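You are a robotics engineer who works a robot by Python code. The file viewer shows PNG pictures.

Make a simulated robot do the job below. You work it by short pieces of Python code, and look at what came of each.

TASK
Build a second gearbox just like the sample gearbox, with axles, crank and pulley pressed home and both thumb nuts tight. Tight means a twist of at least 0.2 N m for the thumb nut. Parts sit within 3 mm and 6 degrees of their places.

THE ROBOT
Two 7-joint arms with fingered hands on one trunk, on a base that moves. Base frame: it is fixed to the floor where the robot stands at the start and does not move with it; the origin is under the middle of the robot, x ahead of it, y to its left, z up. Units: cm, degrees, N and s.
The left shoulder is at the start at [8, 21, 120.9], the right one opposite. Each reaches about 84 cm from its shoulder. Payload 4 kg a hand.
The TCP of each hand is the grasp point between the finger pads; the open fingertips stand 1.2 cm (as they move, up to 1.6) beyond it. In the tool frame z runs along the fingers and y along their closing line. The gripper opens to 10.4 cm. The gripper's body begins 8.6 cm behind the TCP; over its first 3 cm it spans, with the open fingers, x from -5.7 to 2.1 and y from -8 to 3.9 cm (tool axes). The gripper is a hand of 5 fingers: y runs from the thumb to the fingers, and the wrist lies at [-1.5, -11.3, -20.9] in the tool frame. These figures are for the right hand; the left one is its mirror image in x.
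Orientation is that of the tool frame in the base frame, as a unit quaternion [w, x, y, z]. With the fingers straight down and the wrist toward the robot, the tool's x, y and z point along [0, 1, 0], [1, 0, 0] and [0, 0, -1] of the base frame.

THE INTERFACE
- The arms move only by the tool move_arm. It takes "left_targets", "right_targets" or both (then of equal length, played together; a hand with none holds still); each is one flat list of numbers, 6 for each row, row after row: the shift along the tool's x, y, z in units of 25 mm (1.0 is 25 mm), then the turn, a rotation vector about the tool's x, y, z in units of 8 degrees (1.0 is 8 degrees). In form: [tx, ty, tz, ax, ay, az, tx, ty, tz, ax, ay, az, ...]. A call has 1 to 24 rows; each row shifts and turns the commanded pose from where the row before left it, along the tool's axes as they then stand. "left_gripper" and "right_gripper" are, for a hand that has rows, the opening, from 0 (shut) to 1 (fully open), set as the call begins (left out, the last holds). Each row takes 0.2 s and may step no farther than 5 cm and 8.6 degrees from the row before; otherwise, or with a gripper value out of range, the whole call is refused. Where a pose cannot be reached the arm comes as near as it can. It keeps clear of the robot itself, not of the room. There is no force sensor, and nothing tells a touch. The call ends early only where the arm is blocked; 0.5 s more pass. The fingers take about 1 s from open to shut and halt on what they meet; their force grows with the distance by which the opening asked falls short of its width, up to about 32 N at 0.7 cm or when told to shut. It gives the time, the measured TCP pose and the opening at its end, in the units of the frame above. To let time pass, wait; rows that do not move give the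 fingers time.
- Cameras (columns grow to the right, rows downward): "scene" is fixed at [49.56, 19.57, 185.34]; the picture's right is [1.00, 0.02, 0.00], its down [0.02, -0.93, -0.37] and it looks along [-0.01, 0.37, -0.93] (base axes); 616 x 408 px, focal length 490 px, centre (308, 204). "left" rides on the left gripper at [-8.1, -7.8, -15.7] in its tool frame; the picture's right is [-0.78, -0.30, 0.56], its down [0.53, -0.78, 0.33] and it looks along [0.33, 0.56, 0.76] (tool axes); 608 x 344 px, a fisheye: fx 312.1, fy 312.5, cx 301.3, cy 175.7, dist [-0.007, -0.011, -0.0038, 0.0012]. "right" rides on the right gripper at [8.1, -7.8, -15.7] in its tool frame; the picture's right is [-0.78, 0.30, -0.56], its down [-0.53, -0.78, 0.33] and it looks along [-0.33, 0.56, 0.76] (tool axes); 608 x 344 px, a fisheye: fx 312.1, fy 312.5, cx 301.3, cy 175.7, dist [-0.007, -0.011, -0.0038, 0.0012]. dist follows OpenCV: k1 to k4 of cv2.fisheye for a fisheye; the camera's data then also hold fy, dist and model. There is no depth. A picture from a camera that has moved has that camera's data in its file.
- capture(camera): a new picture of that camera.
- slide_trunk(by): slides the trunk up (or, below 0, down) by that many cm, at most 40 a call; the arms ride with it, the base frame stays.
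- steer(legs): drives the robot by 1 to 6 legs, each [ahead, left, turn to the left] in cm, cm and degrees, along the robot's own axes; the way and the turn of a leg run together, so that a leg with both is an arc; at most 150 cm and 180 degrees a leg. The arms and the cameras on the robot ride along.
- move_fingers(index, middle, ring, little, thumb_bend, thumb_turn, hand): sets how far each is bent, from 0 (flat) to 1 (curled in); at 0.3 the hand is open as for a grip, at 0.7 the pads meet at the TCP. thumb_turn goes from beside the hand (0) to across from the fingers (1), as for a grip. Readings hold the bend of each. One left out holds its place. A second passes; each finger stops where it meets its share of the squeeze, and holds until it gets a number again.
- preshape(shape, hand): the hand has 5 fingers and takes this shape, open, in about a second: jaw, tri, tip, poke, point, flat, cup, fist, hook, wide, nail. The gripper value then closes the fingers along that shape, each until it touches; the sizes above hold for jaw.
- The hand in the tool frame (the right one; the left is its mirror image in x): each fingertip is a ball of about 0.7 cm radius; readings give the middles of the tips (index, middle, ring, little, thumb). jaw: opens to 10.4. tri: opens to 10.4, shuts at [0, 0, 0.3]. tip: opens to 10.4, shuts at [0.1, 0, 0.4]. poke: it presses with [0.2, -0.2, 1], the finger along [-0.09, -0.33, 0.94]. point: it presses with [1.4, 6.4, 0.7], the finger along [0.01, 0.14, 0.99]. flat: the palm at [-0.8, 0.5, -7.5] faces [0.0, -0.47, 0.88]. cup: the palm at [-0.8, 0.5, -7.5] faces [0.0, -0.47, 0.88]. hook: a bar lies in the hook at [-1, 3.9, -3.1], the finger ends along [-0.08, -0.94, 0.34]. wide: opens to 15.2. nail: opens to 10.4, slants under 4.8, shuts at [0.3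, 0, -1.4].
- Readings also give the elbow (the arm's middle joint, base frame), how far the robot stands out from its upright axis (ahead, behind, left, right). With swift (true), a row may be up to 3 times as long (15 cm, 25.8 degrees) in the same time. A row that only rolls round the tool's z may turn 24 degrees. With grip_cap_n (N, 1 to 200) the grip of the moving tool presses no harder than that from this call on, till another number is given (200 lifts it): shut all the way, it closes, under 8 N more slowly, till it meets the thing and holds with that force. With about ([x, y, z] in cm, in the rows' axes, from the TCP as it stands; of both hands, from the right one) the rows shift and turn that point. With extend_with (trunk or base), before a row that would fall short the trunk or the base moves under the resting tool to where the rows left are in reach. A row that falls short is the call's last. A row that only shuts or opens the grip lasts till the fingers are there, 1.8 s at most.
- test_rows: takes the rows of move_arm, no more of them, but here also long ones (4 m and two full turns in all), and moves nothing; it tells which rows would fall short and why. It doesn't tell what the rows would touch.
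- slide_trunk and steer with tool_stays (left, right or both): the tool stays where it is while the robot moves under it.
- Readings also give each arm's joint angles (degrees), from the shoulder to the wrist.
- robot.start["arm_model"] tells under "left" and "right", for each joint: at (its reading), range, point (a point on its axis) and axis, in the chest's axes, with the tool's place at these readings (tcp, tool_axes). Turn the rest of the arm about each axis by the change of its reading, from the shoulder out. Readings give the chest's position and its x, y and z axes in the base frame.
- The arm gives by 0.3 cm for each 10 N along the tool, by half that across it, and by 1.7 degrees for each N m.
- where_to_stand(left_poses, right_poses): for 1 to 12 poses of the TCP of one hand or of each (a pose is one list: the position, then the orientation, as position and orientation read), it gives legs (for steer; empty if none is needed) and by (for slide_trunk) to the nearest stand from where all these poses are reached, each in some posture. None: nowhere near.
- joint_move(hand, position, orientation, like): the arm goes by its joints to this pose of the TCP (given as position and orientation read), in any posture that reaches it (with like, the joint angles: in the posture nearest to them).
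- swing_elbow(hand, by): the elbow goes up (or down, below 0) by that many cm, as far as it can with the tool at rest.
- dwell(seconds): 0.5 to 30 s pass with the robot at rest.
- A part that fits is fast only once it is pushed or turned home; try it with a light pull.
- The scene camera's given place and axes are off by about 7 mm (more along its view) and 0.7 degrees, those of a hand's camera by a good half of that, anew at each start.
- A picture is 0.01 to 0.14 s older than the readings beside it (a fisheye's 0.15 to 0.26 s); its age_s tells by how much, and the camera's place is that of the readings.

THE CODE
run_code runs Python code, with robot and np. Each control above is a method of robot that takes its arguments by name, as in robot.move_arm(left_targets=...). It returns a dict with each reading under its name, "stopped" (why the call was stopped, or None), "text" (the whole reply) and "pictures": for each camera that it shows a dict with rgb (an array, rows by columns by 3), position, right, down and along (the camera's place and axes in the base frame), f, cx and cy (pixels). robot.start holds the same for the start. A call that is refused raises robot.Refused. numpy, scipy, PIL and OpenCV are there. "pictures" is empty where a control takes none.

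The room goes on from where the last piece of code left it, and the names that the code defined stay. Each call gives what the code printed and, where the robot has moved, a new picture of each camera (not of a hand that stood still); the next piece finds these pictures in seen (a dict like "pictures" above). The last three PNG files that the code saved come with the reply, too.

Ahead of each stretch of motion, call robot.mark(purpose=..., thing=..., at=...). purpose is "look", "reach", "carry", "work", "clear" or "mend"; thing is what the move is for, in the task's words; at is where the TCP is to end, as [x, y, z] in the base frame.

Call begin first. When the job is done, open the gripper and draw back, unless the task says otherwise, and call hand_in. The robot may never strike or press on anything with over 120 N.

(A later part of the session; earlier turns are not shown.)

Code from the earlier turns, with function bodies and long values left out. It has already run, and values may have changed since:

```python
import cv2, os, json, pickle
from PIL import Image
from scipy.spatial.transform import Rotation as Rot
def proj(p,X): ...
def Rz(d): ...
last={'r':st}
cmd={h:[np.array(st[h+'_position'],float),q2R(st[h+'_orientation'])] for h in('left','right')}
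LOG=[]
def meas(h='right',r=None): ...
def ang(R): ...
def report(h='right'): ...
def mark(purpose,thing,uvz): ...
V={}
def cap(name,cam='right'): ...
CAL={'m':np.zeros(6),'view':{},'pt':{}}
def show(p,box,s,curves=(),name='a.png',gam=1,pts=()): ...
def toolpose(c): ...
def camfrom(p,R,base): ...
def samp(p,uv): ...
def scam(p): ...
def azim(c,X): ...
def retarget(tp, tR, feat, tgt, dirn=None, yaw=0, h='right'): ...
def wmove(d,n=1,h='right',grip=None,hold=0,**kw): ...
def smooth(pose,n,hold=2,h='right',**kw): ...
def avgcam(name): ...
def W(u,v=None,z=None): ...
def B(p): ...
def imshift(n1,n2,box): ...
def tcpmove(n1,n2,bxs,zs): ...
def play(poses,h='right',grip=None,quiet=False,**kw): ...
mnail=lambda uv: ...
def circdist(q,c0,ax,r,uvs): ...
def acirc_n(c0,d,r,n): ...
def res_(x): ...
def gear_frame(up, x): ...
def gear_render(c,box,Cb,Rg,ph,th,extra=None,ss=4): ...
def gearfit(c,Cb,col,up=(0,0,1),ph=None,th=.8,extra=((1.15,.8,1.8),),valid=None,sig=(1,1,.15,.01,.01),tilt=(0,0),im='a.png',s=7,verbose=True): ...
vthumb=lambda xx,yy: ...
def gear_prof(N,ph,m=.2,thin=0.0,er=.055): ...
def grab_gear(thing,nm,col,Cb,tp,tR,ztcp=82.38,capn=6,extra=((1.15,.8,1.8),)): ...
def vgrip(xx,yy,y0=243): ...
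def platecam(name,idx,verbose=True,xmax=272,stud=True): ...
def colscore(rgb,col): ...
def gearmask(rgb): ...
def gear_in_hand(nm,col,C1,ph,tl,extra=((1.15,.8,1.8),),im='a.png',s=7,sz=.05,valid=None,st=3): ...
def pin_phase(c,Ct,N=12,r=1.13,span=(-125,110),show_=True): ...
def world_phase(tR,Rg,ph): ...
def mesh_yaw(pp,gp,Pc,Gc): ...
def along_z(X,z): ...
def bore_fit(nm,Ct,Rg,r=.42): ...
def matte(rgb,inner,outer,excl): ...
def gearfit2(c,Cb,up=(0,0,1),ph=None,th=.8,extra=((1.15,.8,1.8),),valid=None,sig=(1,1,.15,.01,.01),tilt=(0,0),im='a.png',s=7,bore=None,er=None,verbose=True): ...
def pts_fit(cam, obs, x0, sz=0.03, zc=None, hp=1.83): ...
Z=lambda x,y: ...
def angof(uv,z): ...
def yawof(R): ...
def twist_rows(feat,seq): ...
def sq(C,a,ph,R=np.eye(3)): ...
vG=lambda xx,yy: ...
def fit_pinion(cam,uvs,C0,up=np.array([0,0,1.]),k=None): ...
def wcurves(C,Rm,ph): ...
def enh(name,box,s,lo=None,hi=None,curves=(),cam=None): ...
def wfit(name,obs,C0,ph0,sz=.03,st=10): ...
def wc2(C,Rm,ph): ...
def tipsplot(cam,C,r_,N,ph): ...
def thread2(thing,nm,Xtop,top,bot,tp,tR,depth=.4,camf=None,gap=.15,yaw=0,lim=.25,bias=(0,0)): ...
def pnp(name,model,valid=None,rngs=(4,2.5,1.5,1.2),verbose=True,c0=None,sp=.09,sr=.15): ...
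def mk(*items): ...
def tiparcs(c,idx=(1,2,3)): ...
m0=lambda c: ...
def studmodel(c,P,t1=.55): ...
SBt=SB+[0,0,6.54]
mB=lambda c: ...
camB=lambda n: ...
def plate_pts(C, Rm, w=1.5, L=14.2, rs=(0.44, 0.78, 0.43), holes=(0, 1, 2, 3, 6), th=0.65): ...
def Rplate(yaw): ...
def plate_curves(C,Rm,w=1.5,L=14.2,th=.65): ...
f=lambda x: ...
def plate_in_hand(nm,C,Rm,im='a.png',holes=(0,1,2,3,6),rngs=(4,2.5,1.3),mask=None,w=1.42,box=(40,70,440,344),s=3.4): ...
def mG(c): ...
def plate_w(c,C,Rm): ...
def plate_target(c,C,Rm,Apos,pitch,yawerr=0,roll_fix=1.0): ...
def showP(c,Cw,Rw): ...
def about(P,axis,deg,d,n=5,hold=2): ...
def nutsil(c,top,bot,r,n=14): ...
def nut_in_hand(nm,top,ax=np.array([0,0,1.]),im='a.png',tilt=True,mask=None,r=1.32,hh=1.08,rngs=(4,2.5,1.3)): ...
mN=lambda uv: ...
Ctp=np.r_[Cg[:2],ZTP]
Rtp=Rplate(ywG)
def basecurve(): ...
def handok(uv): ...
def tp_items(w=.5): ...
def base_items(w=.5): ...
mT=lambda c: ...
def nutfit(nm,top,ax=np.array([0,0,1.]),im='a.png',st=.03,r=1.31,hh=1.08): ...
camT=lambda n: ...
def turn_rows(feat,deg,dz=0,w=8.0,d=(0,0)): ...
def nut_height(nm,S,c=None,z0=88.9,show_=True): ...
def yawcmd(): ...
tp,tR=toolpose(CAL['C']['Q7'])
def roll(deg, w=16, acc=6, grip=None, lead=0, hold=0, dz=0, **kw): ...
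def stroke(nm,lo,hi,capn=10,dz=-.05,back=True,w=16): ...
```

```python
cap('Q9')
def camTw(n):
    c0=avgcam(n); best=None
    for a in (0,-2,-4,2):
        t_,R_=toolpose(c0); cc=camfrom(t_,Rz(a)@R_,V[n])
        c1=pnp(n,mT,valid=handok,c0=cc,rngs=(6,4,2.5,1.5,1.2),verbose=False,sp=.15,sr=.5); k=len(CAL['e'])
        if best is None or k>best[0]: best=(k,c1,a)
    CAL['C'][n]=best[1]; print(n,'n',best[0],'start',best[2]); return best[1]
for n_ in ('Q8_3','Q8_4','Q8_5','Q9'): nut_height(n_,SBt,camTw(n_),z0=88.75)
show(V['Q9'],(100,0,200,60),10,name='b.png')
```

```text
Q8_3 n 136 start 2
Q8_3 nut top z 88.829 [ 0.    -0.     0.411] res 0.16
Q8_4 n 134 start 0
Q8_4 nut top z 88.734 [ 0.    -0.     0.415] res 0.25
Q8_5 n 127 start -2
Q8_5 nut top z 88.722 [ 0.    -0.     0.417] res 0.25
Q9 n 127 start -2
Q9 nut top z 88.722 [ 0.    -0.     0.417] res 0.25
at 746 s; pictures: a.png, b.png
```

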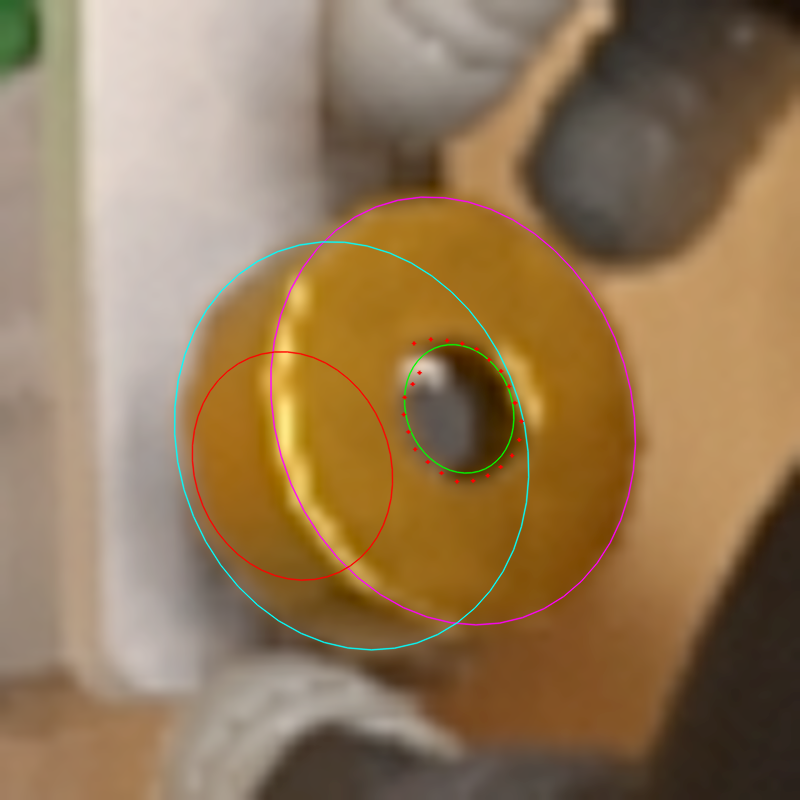

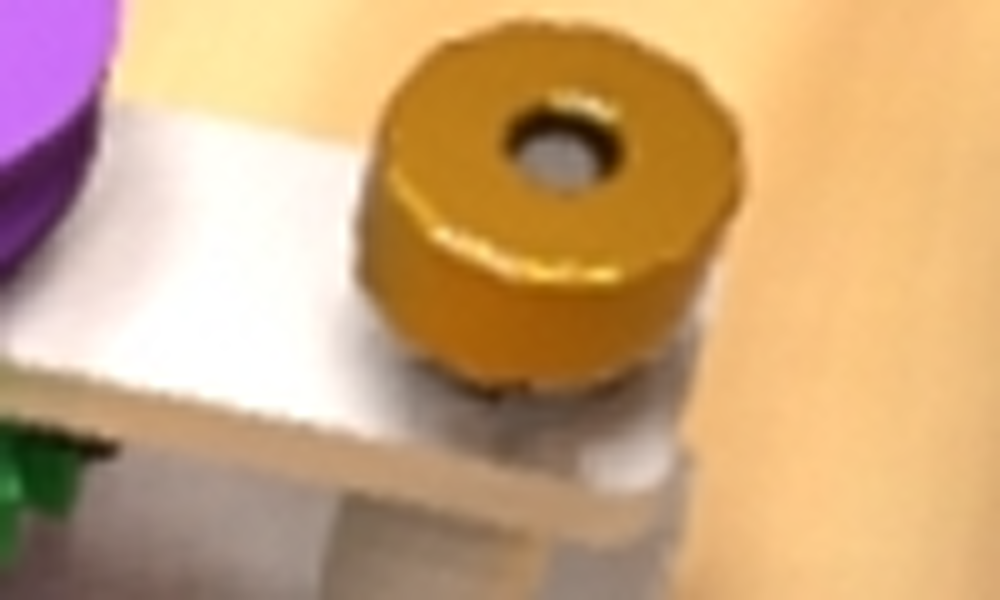

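```python
def stroke(nm,lo,hi,capn=10,dz=-.045,back=True,w=16):
    mark('work','thumb nut',B(cmd['right'][0]))
    r=roll(yawcmd()-lo,w=w,grip=0,lead=1,grip_cap_n=capn); g=r['right_finger_gap']; ft=r['right_fingertips']; e=B(meas()[0]-cmd['right'][0]); re=B(ang(meas()[1]@cmd['right'][1].T)); cap(nm+'e')
    print('t=%.1f gap %.2f'%(r['time_s'],g),'err',e,'rot',re,ft[0],ft[1],ft[4],r['right_joint angles'])
    if back:
        mark('reach','thumb nut',B(cmd['right'][0])+[0,0,dz])
        r=wmove((0,0,0),1,grip=.33,quiet=True)
        r=roll(lo-hi,w=19,acc=7,lead=1,dz=dz,hold=2); cap(nm)
    return r
for k in (6,7):
    r=stroke('Q8_%d'%k,-72,68); nut_height('Q8_%d'%k,SBt,camTw('Q8_%d'%k),z0=88.65)
Image.fromarray(np.hstack([show(V[n_],(255,180,335,285),6,name=None,gam=.6) for n_ in ('Q6','Q8_6e','Q8_7e')])).save('b.png')
```

```text
t=750.0 gap 1.94 err [ 0.197 -0.135  0.19 ] rot [-0.06  -0.039 -0.377] [0.95, 1.47, 0.4] [-0.89, 1.66, 0.49] [-0.06, -1.76, 0.16] [-5.1, 53.7, 25.6, 38.9, -57.3, -84.1, 83.2]
Q8_6 n 135 start 2
Q8_6 nut top z 88.679 [ 0.   -0.    0.41] res 0.16
t=757.9 gap 1.81 err [ 0.156 -0.237  0.195] rot [-0.06  -0.039 -0.377] [0.9, 1.35, 0.44] [-0.88, 1.56, 0.47] [0.0, -1.91, 0.28] [-4.7, 53.9, 25.1, 38.3, -56.9, -83.9, 83.4]
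Q8_7 n 133 start 0
Q8_7 nut top z 88.630 [ 0.    -0.     0.424] res 0.13
at 762 s; pictures: scene, a.png, b.png
```

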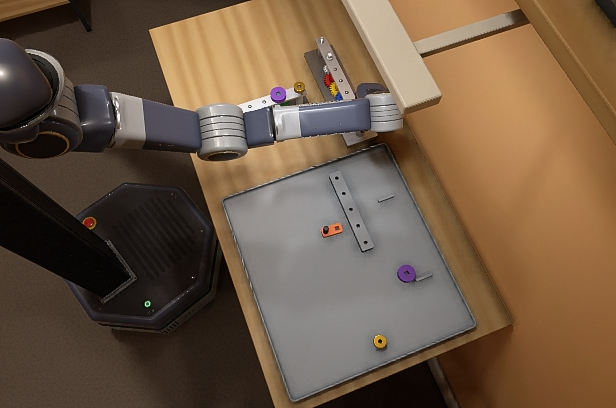

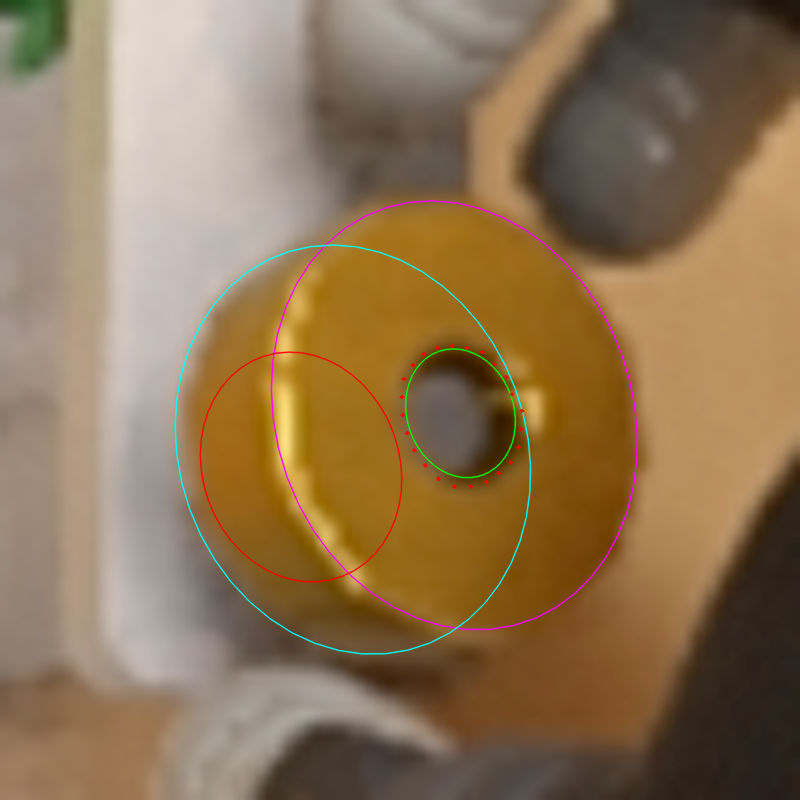

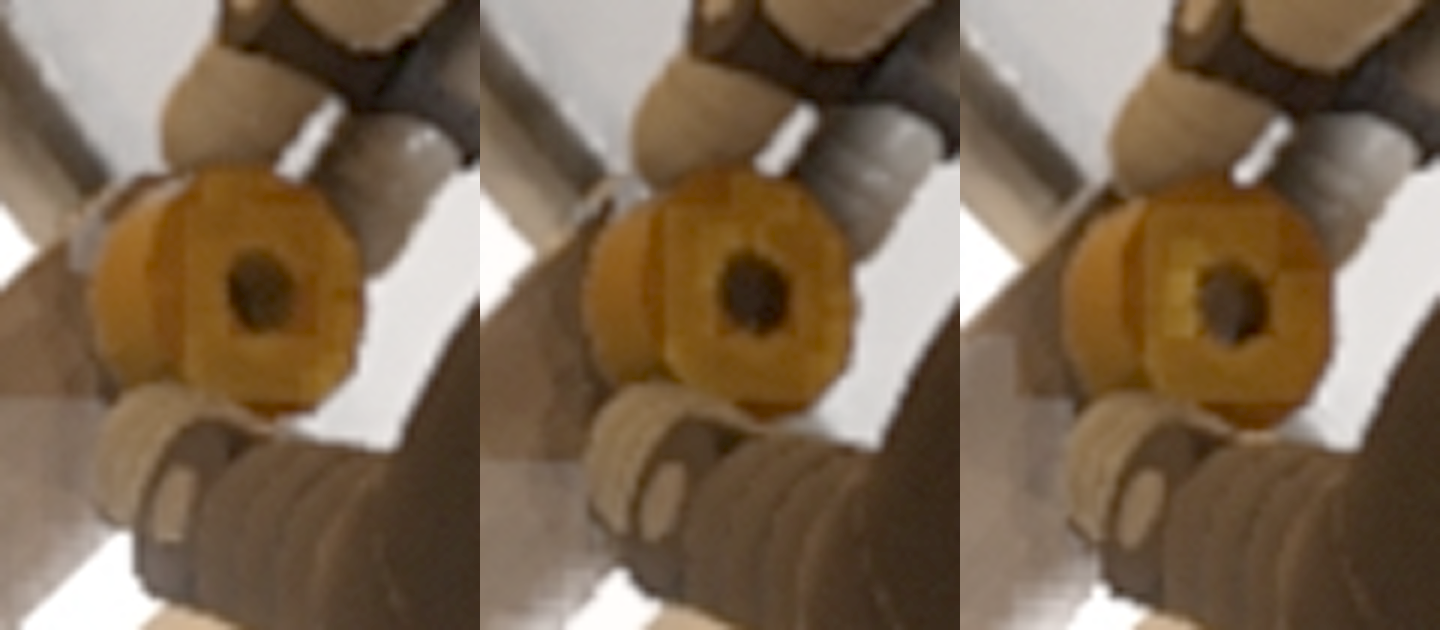

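```python
k=8; r=stroke('Q8_%d'%k,-72,68,capn=16,dz=-.03); nut_height('Q8_%d'%k,SBt,camTw('Q8_%d'%k),z0=88.6)
Image.fromarray(np.hstack([show(V[n_],(255,180,335,285),6,name=None,gam=.6) for n_ in ('Q8_6e','Q8_7e','Q8_8e')])).save('b.png')
```

```text
t=766.0 gap 1.90 err [ 0.089 -0.243  0.03 ] rot [ 0.173  0.067 -0.23 ] [0.92, 1.52, 0.41] [-0.87, 1.61, 0.42] [-0.04, -1.77, 0.14] [-5.1, 53.8, 26.0, 38.7, -57.5, -83.8, 83.1]
Q8_8 n 134 start 0
Q8_8 nut top z 88.578 [ 0.    -0.     0.423] res 0.21
at 770 s; pictures: scene, a.png, b.png
```

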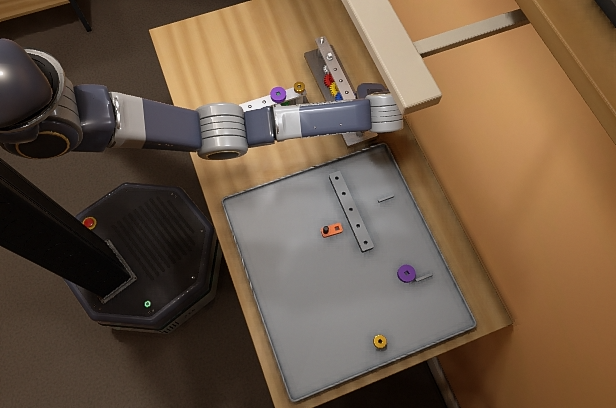

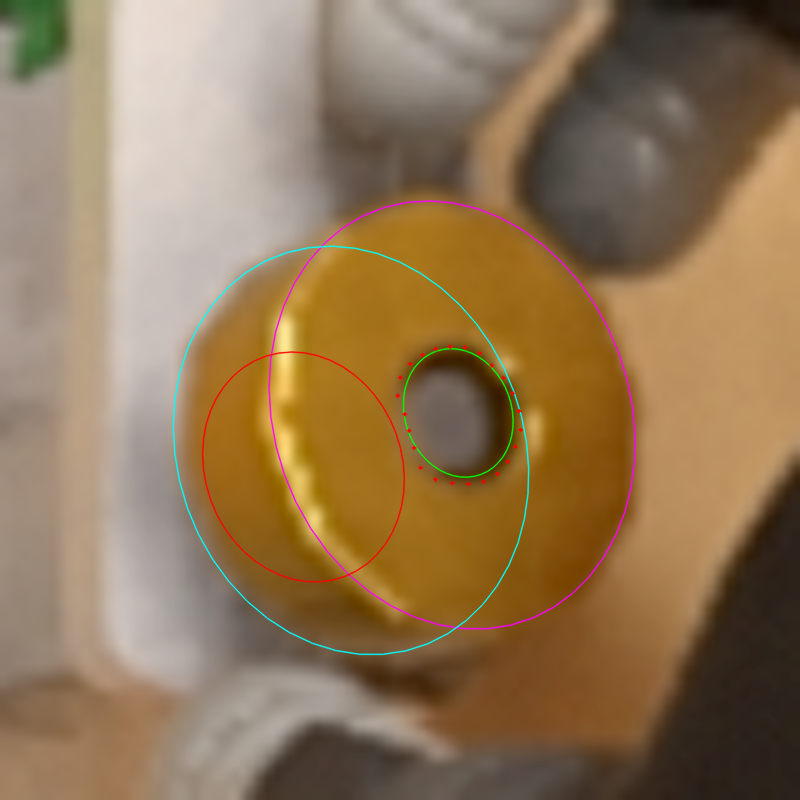

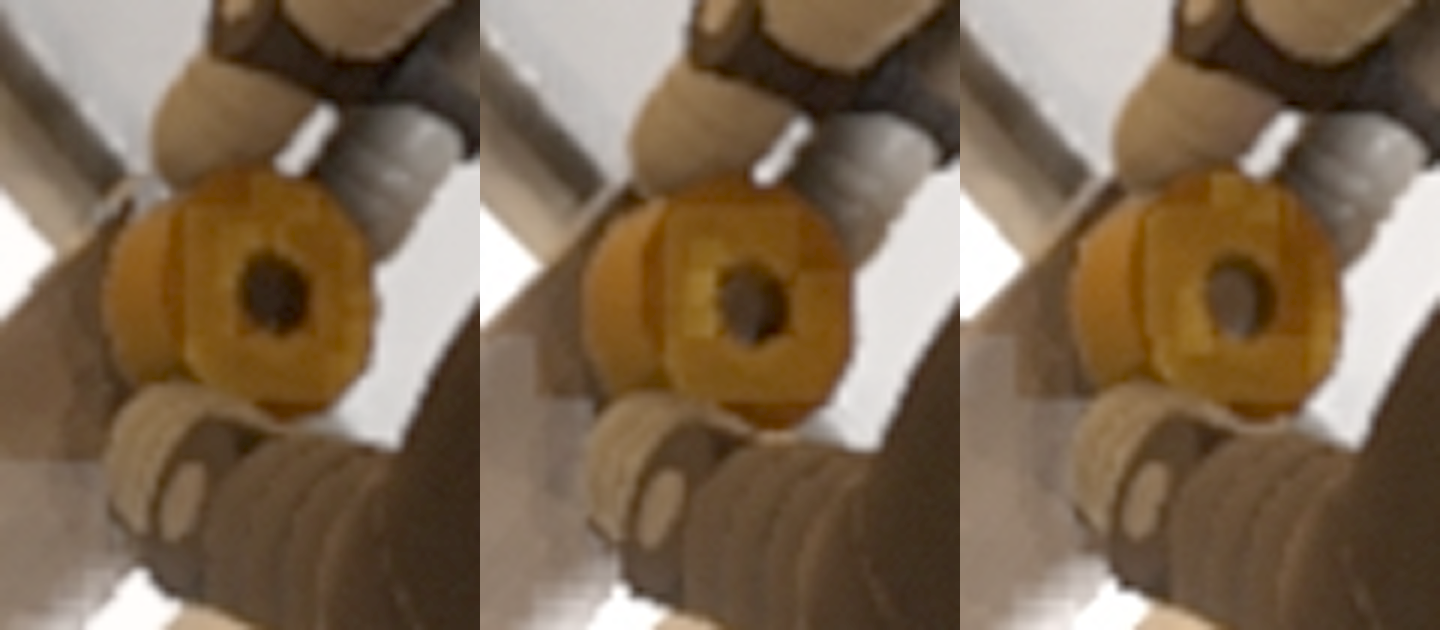

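```python
k=9; r=stroke('Q8_%d'%k,-72,68,capn=16,dz=-.03); nut_height('Q8_%d'%k,SBt,camTw('Q8_%d'%k),z0=88.55)
Image.fromarray(np.hstack([show(V[n_],(255,180,335,285),6,name=None,gam=.6) for n_ in ('Q8_7e','Q8_8e','Q8_9e')])).save('b.png')
```

```text
t=773.6 gap 1.89 err [ 0.206 -0.3    0.06 ] rot [-0.178 -0.149 -0.269] [0.92, 1.42, 0.38] [-0.88, 1.58, 0.37] [0.0, -1.69, 0.15] [-5.4, 53.8, 26.8, 38.5, -58.4, -83.5, 83.3]
Q8_9 n 131 start 2
Q8_9 nut top z 88.537 [ 0.001 -0.001  0.425] res 0.23
at 778 s; pictures: scene, a.png, b.png
```

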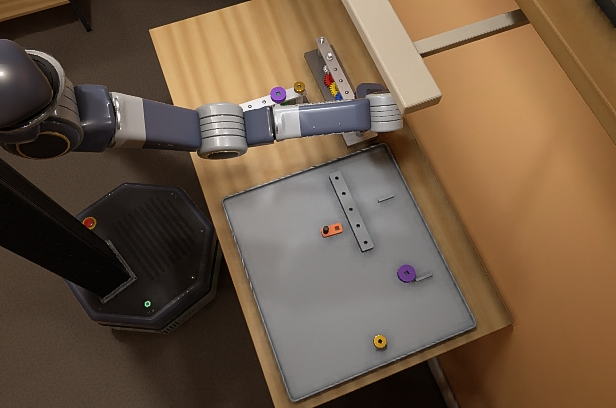

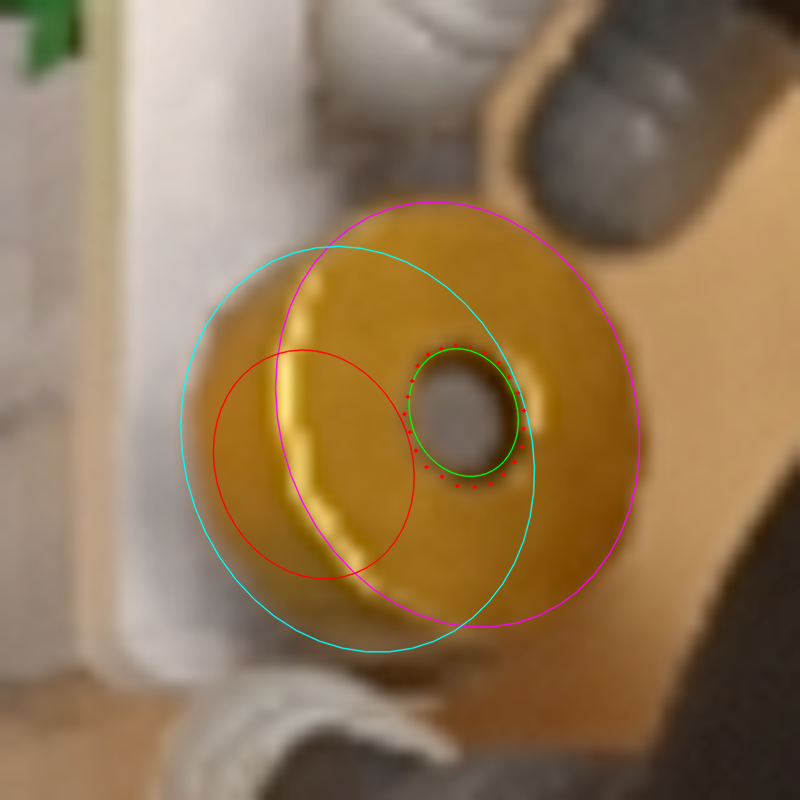

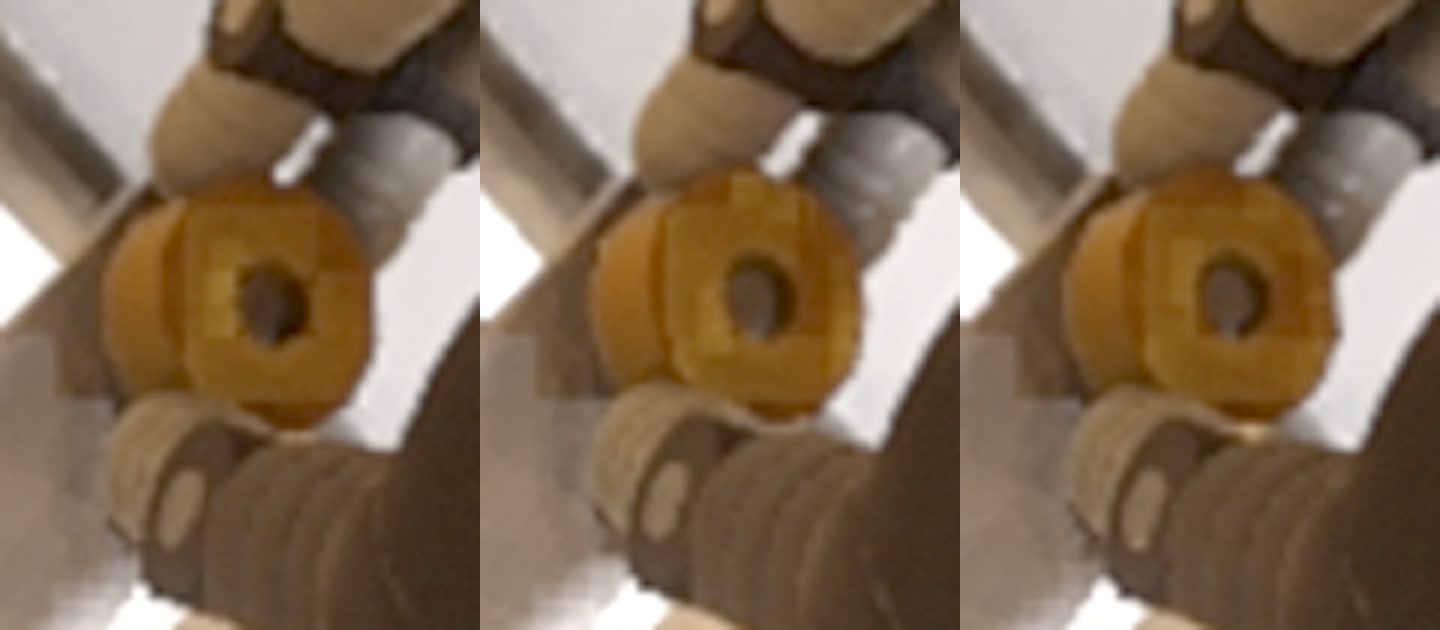

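```python
def facet(nm,S,z,N=12):
    c=CAL['C'][nm]; C=np.r_[S[:2],z]; az=azim(c,C); a=np.radians(az+np.linspace(-65,65,131))
    rr=np.linspace(1.05,1.45,21); P=C+np.stack([rr[None]*np.cos(a)[:,None],rr[None]*np.sin(a)[:,None],np.zeros((131,21))],2)
    v=samp(c,proj(c,P.reshape(-1,3))).sum(1).reshape(131,21); v=np.clip(v-np.median(v,1,keepdims=True),0,None)**2
    w=v.sum(1); rp=(v*rr).sum(1)/(w+1e-9); w=np.sqrt(w)
    A=np.c_[np.ones(131),np.cos(a),np.sin(a),np.cos(N*a),np.sin(N*a)]; k=np.linalg.lstsq(A*w[:,None],rp*w,rcond=None)[0]
    return round(np.degrees(np.arctan2(k[4],k[3]))/N%(360/N),1),round(np.hypot(k[3],k[4]),3)
zs=dict(zip(['Q7']+['Q8_%d'%i for i in range(10)],[89.0,88.96,88.91,88.86,88.82,88.76,88.72,88.68,88.63,88.58,88.54]))
for n_,z in zs.items(): print(n_,[facet(n_,SBt,z-.03,N) for N in (10,12,16)])
```

```text
Q7 [(np.float64(0.5), np.float64(0.018)), (np.float64(6.3), np.float64(0.018)), (np.float64(12.5), np.float64(0.006))]
Q8_0 [(np.float64(26.7), np.float64(0.017)), (np.float64(27.8), np.float64(0.008)), (np.float64(11.6), np.float64(0.003))]
Q8_1 [(np.float64(14.8), np.float64(0.012)), (np.float64(16.6), np.float64(0.015)), (np.float64(21.4), np.float64(0.007))]
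Q8_2 [(np.float64(28.6), np.float64(0.03)), (np.float64(28.1), np.float64(0.019)), (np.float64(3.5), np.float64(0.01))]
Q8_3 [(np.float64(13.0), np.float64(0.005)), (np.float64(12.0), np.float64(0.005)), (np.float64(9.2), np.float64(0.009))]
Q8_4 [(np.float64(25.2), np.float64(0.016)), (np.float64(28.4), np.float64(0.005)), (np.float64(12.5), np.float64(0.007))]
Q8_5 [(np.float64(13.1), np.float64(0.008)), (np.float64(13.2), np.float64(0.007)), (np.float64(1.4), np.float64(0.002))]
Q8_6 [(np.float64(33.0), np.float64(0.019)), (np.float64(6.1), np.float64(0.012)), (np.float64(21.2), np.float64(0.004))]
Q8_7 [(np.float64(11.8), np.float64(0.016)), (np.float64(13.6), np.float64(0.018)), (np.float64(16.1), np.float64(0.004))]
Q8_8 [(np.float64(29.7), np.float64(0.021)), (np.float64(1.6), np.float64(0.013)), (np.float64(5.8), np.float64(0.005))]
Q8_9 [(np.float64(18.4), np.float64(0.017)), (np.float64(20.6), np.float64(0.016)), (np.float64(7.3), np.float64(0.008))]
at 778 s; pictures: none, as the robot has not moved
```

```python
k=10; r=stroke('Q8_%d'%k,-72,68,capn=16,dz=-.02); nut_height('Q8_%d'%k,SBt,camTw('Q8_%d'%k),z0=88.5)
Image.fromarray(np.hstack([show(V[n_],(255,180,335,285),6,name=None,gam=.6) for n_ in ('Q8_8e','Q8_9e','Q8_10e')])).save('b.png')
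```

```text
t=781.6 gap 0.90 err [0.716 0.054 0.41 ] rot [-0.215 -1.18   0.134] [0.85, 0.16, 0.16] [-0.97, 1.4, 0.45] [0.75, -0.44, -0.05] [-5.8, 54.0, 27.6, 38.9, -59.2, -82.5, 83.2]
Q8_10 n 134 start 0
Q8_10 nut top z 88.531 [ 0.    -0.     0.431] res 0.14
at 786 s; pictures: scene, a.png, b.png
```

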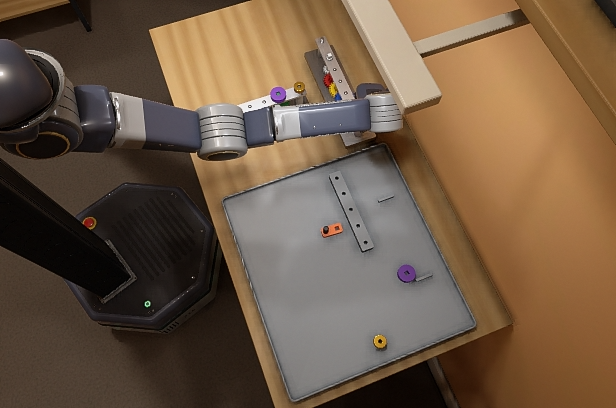

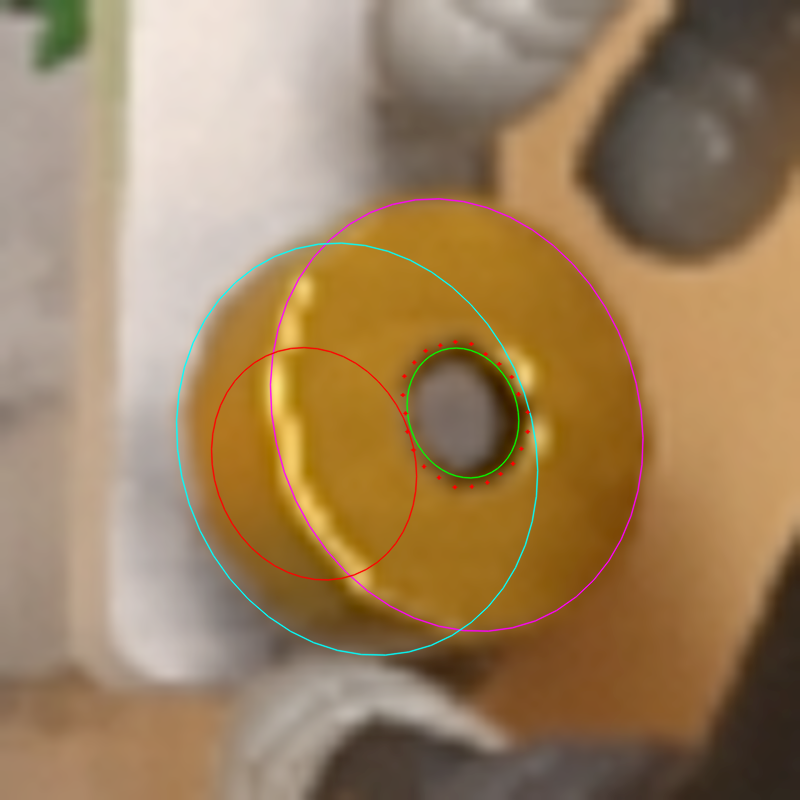

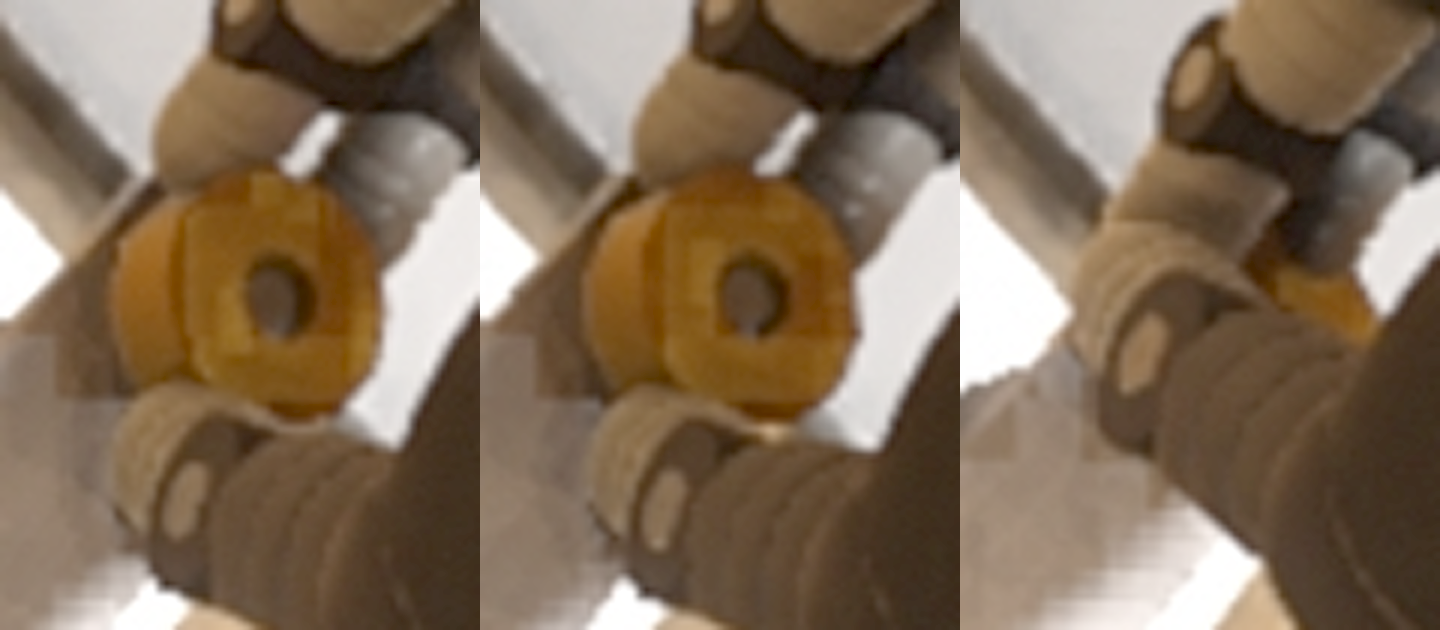

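```python
for n_ in ('Q8_7','Q8_8','Q8_9','Q8_10'):
    t_,R_=toolpose(CAL['C'][n_]); t2,R2=V[n_]['tcp']; print(n_,'pnp-reading',B(t_-t2),B(ang(R_@R2.T)),'nut in tool',R_.T@(np.r_[SBt[:2],88.54]-t_))
report()
sp=scam(robot.capture(camera='scene')['pictures']['scene'])
show(sp,(290,25,400,160),7,[(basecurve(),3)]+plate_curves(Ctp,Rtp,1.4,14,.6)[:1],name='b.png')
for bx_ in ((300,40,322,75),(340,130,372,148)): pass
print(imshift('Q8_9','Q8_10',(10,5,180,110)),imshift('Q8_9','Q8_10',(205,10,290,160)),imshift('Q8_9','Q8_10',(150,262,305,340)),imshift('Q8_9','Q8_10',(195,230,262,280)))
```

```text
Q8_7 pnp-reading [0.143 0.103 0.013] [ 0.026 -0.053 -0.177] nut in tool [ 0.107 -0.124 -0.327]
Q8_8 pnp-reading [ 0.     0.093 -0.041] [0.056 0.193 0.201] nut in tool [ 0.139 -0.069 -0.371]
Q8_9 pnp-reading [ 0.075  0.035 -0.061] [-0.003  0.093  0.114] nut in tool [ 0.032 -0.054 -0.31 ]
Q8_10 pnp-reading [0.643 0.09  0.107] [-0.057  0.096  0.82 ] nut in tool [ 0.429 -0.282 -0.354]
t=786.0 right uvz [86.81  50.077 88.08 ] err [-0.086 -0.193 -0.01 ] rot err [ 0.048 -0.136  0.   ] gap 3.59 stopped None
[-1.077 -1.67 ] [-2.915 -1.482] [-1.317 -0.027] [-6.451 -0.477]
at 786 s; pictures: b.png
```

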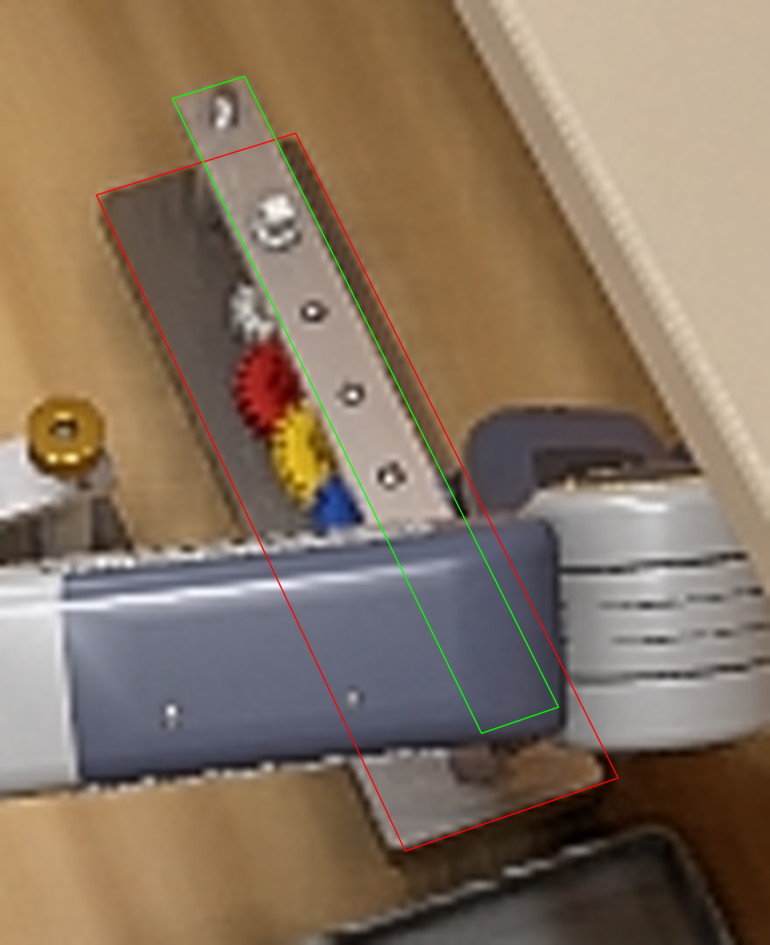

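```python
GB={'yaw':-.77,'piv':SBt.copy(),'d':W(-.57,-.01,0)}
def gw(P): return Rz(GB['yaw'])@(P-GB['piv'])+GB['piv']+GB['d']
def gcam0(n):
    t_,R_=toolpose(avgcam(n)); Q=Rz(-GB['yaw']); return camfrom(Q@(t_-GB['d']-GB['piv'])+GB['piv'],Q@R_,V[n])
def camT(n,model=None,verbose=True,valid=None):
    c1=pnp(n,model or mT,valid=valid or handok,c0=gcam0(n),rngs=(5,4,2.5,1.5,1.2),verbose=verbose,sp=.12,sr=.3); return c1
def gyaw(c): d=B(toolpose(c)[1][:,1]); e=B(toolpose(c)[1][:,0]); return (np.degrees(np.arctan2(d[1],d[0]))+np.degrees(np.arctan2(-e[0],e[1])))/2
c=camT('Q8_10'); tp,tR=toolpose(c)
pz=retarget(tp,tR,np.array([.06,-.08,-.2]),np.r_[SBt[:2],88.54]); mark('reach','thumb nut',B(pz[0])); smooth(pz,2,hold=0,quiet=True)
mark('work','thumb nut',B(pz[0]))
def st(nm):
    cap(nm); c=camT(nm,verbose=False); t_,R_=toolpose(c); r=last['r']; ft=r['right_fingertips']
    print(nm,'yaw-cmd %.2f'%(gyaw(c)-yawcmd()),'reading',B(ang(meas()[1]@cmd['right'][1].T)),'err',B(meas()[0]-cmd['right'][0]),'nut',R_.T@(np.r_[SBt[:2],88.54]-t_),ft[0],ft[1],ft[4]); return c
r=wmove((0,0,0),1,grip=0,grip_cap_n=24,hold=2,quiet=True); st('F0')
r=roll(10,w=4,acc=3,hold=2); st('F1')
Image.fromarray(np.hstack([show(V[n_],(255,180,335,285),8,name=None,gam=.7) for n_ in ('F0','F1')])).save('b.png')
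```

```text
pnp Q8_10 [ 0.084 -0.036  0.022  0.101 -0.079 -0.056] med 0.15 n 134
F0 yaw-cmd 0.79 reading [ 0.091 -0.031 -0.229] err [ 0.065 -0.292  0.005] nut [ 0.135 -0.062 -0.201] [0.87, 1.55, 0.3] [-0.88, 1.38, 0.28] [-0.09, -1.78, 0.31]
F1 yaw-cmd 0.93 reading [0.074 0.234 0.015] err [ 0.008 -0.247  0.025] nut [ 0.052 -0.086 -0.182] [0.79, 1.41, 0.31] [-0.81, 1.4, 0.48] [-0.29, -1.8, 0.25]
at 791 s; pictures: scene, right, b.png
```

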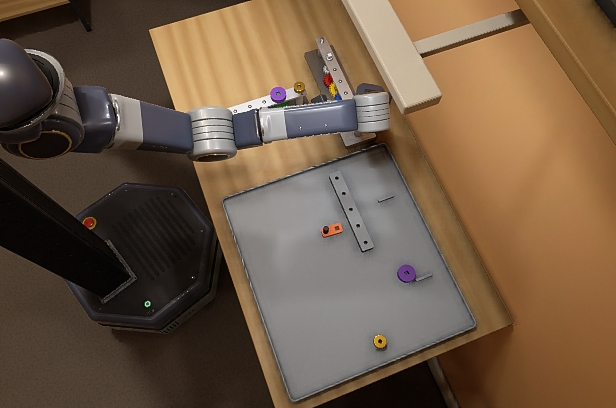

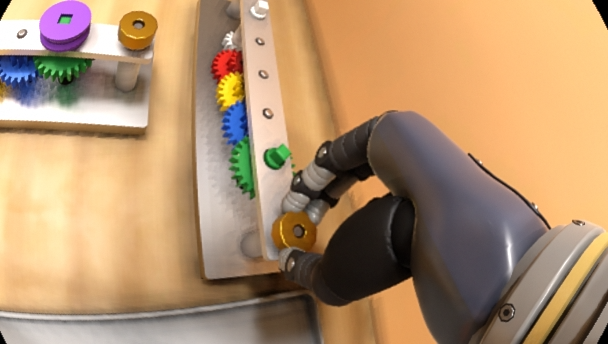

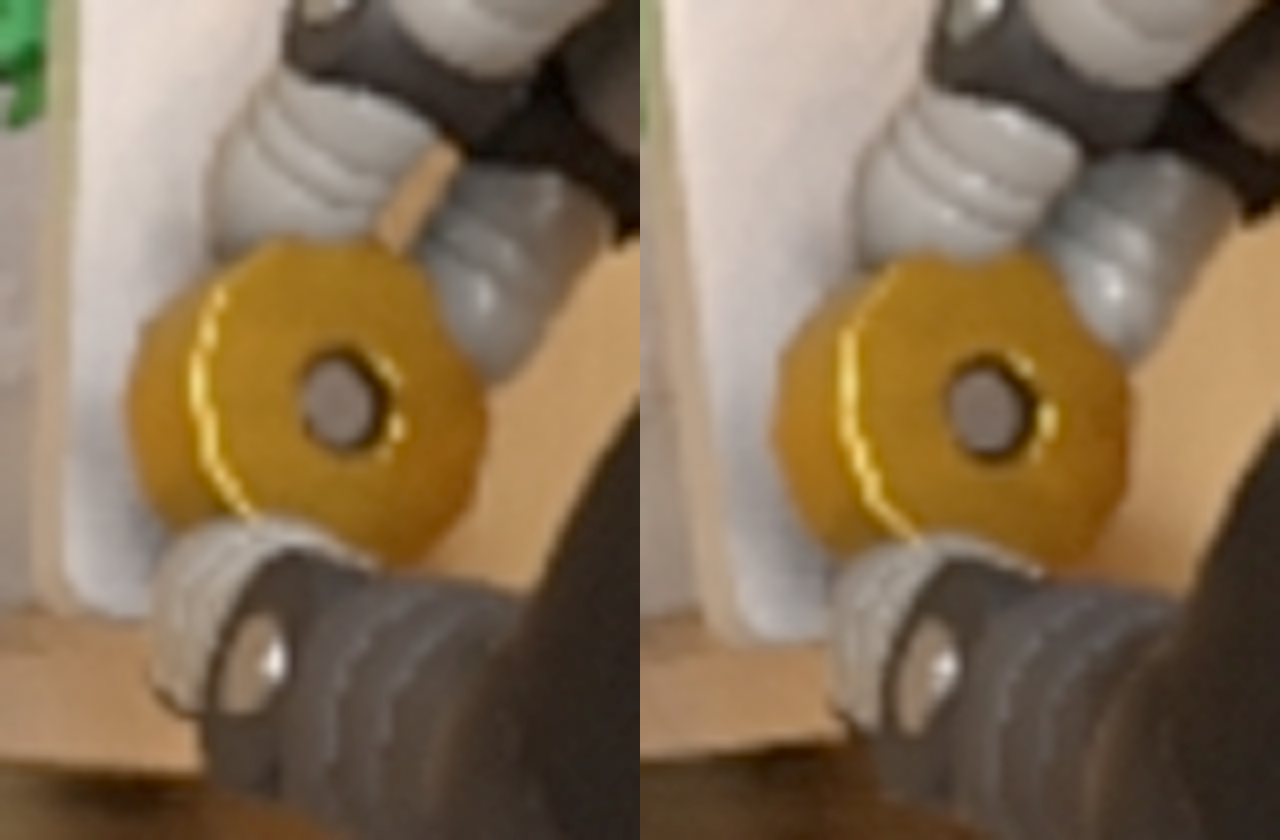

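```python
r=roll(10,w=4,acc=3,hold=2); st('F2')
Image.fromarray(np.hstack([show(V[n_],(255,180,335,285),6,name=None,gam=.7) for n_ in ('F0','F1','F2')])).save('b.png')
```

```text
F2 yaw-cmd 1.54 reading [0.37  0.061 0.416] err [-0.043 -0.     0.115] nut [-0.205 -0.105 -0.125] [0.81, 1.22, 0.28] [-0.88, 1.52, 0.38] [0.53, -1.68, 0.24]
at 792 s; pictures: scene, right, b.png
```

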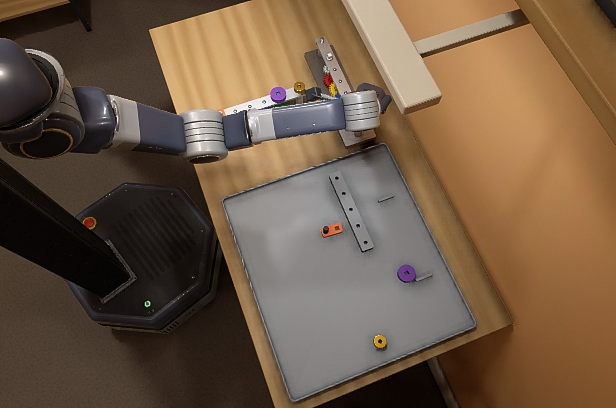

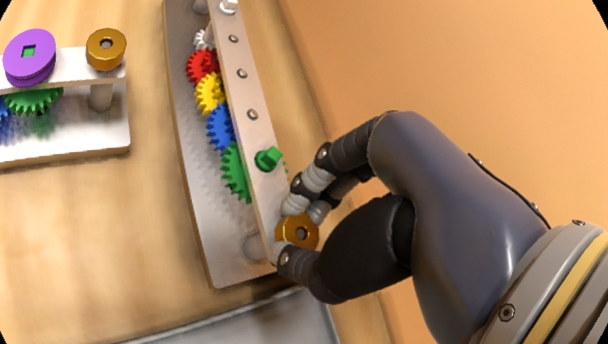

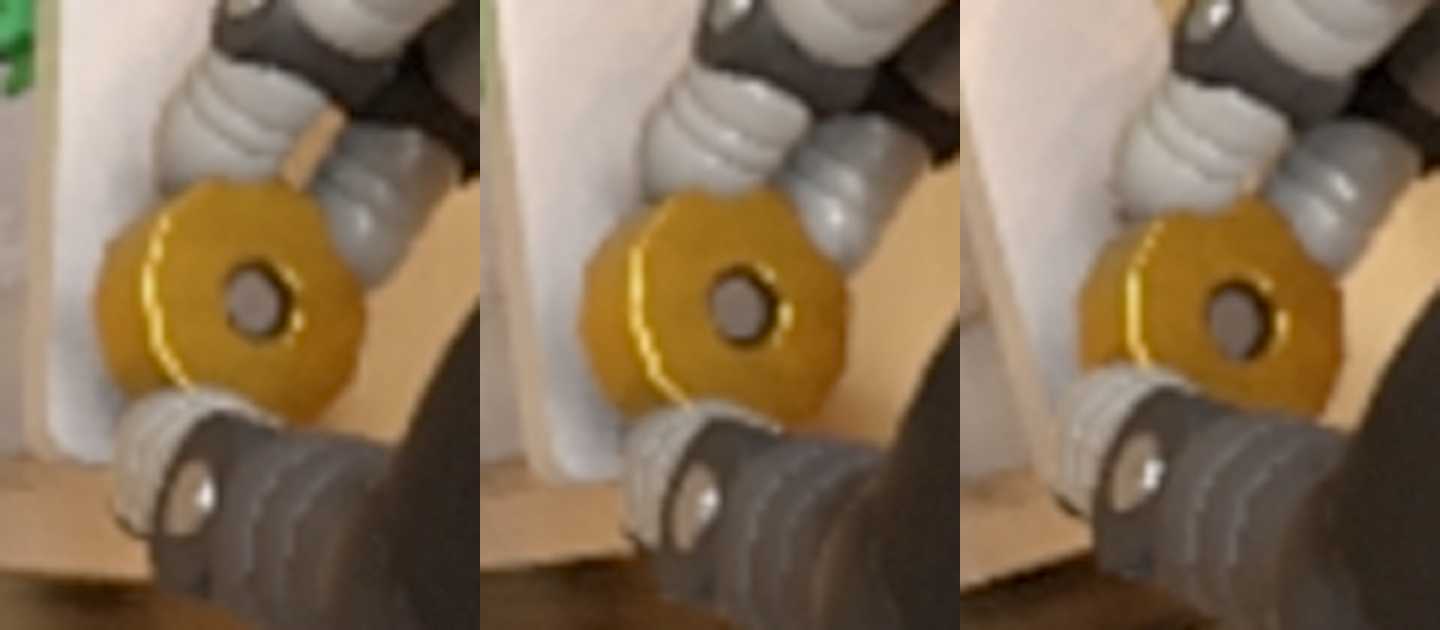

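```python
mark('clear','thumb nut',B(cmd['right'][0]))
r=wmove((0,0,0),1,grip=.35,hold=2,quiet=True); c=st('F3')
def unwrap_nut(nm,S,z=88.5):
    c=CAL['C'][nm]; C=np.r_[S[:2],z]; a=np.radians(np.arange(0,360,.5)); rr=np.linspace(.9,1.6,71)
    P=C+np.stack([rr[:,None]*np.cos(a)[None],rr[:,None]*np.sin(a)[None],np.zeros((71,720))],2)
    im=samp(c,proj(c,P.reshape(-1,3))).reshape(71,720,3); im=cv2.resize(np.clip(im,0,255).astype(np.uint8),None,fx=2,fy=2.4,interpolation=cv2.INTER_CUBIC)
    for k in range(0,360,30): cv2.line(im,(k*4,0),(k*4,12),(0,255,0),1)
    cv2.putText(im,nm,(5,30),0,.7,(255,0,255),2); return im
Image.fromarray(np.vstack([unwrap_nut(n_,SBt) for n_ in ('Q8_10','F0','F1','F2','F3')])).save('a.png')
t_,R_=toolpose(c); t2,R2=V['F3']['tcp']; print(B(gw(t_)-t2),B(ang(Rz(GB['yaw'])@R_@R2.T)))
```

```text
F3 yaw-cmd 0.98 reading [ 0.213  0.024 -0.036] err [ 0.111 -0.019  0.215] nut [-0.034 -0.098 -0.007] [0.93, 2.47, 0.39] [-0.93, 2.55, 0.35] [0.04, -2.76, 0.27]
[-0.151 -0.06   0.043] [-0.107  0.112  0.242]
at 794 s; pictures: scene, right, a.png
```

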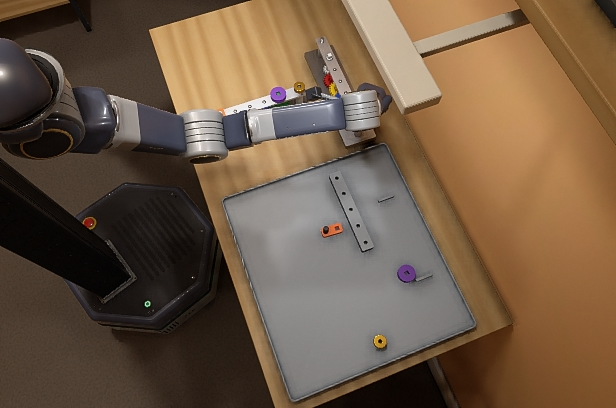

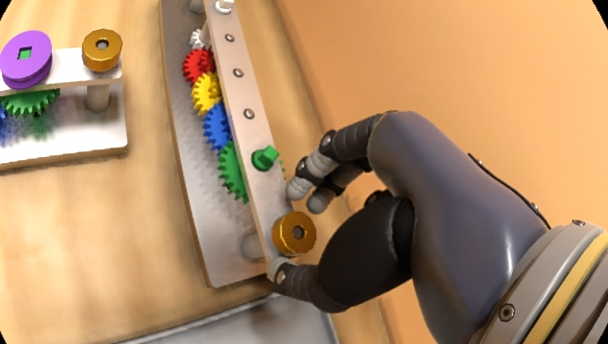

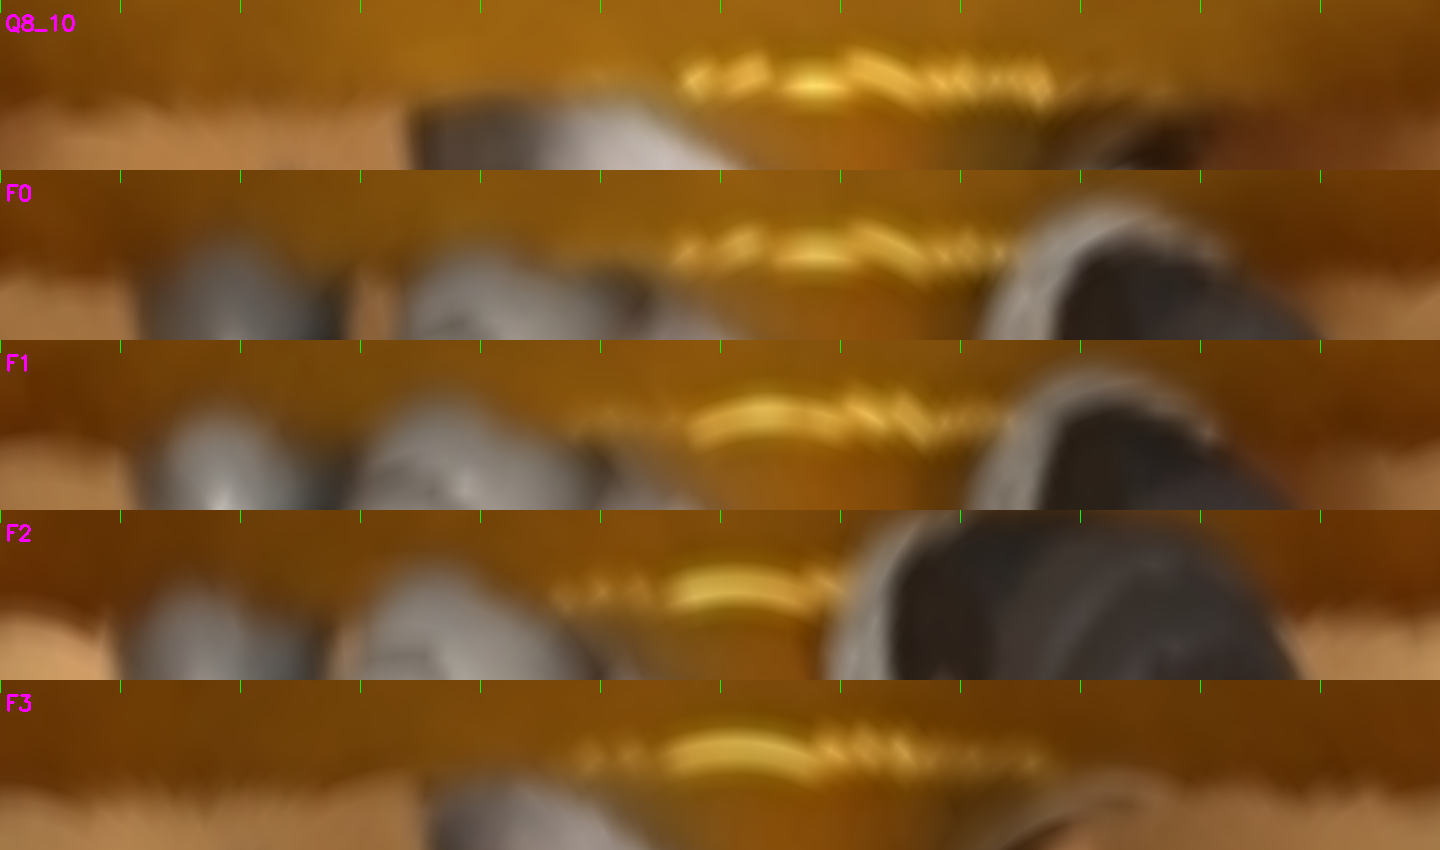

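```python
tp,tR=toolpose(c)
pz=retarget(tp,tR,np.array([.1,-.08,-.25]),np.r_[SBt[:2],88.54]); mark('work','thumb nut',B(pz[0])); smooth(pz,2,hold=0,quiet=True)
r=wmove((0,0,0),1,grip=0,grip_cap_n=32,hold=1,quiet=True); st('F4')
r=roll(14,w=4,acc=3,hold=2); st('F5')
Image.fromarray(np.hstack([show(V[n_],(255,180,335,285),8,name=None,gam=.7) for n_ in ('F4','F5')])).save('b.png')
```

```text
F4 yaw-cmd 1.03 reading [ 0.31  -0.036 -0.036] err [-0.045 -0.028  0.198] nut [ 0.036 -0.115 -0.338] [0.96, 1.28, 0.42] [-0.91, 1.47, 0.39] [-0.04, -1.82, 0.3]
F5 yaw-cmd 0.14 reading [-0.199 -0.103 -0.913] err [ 0.275 -0.384  0.278] nut [ 0.491 -0.082 -0.32 ] [1.55, 1.09, 0.33] [-0.57, 1.23, 0.34] [0.06, -1.71, 0.16]
at 798 s; pictures: scene, right, b.png
```

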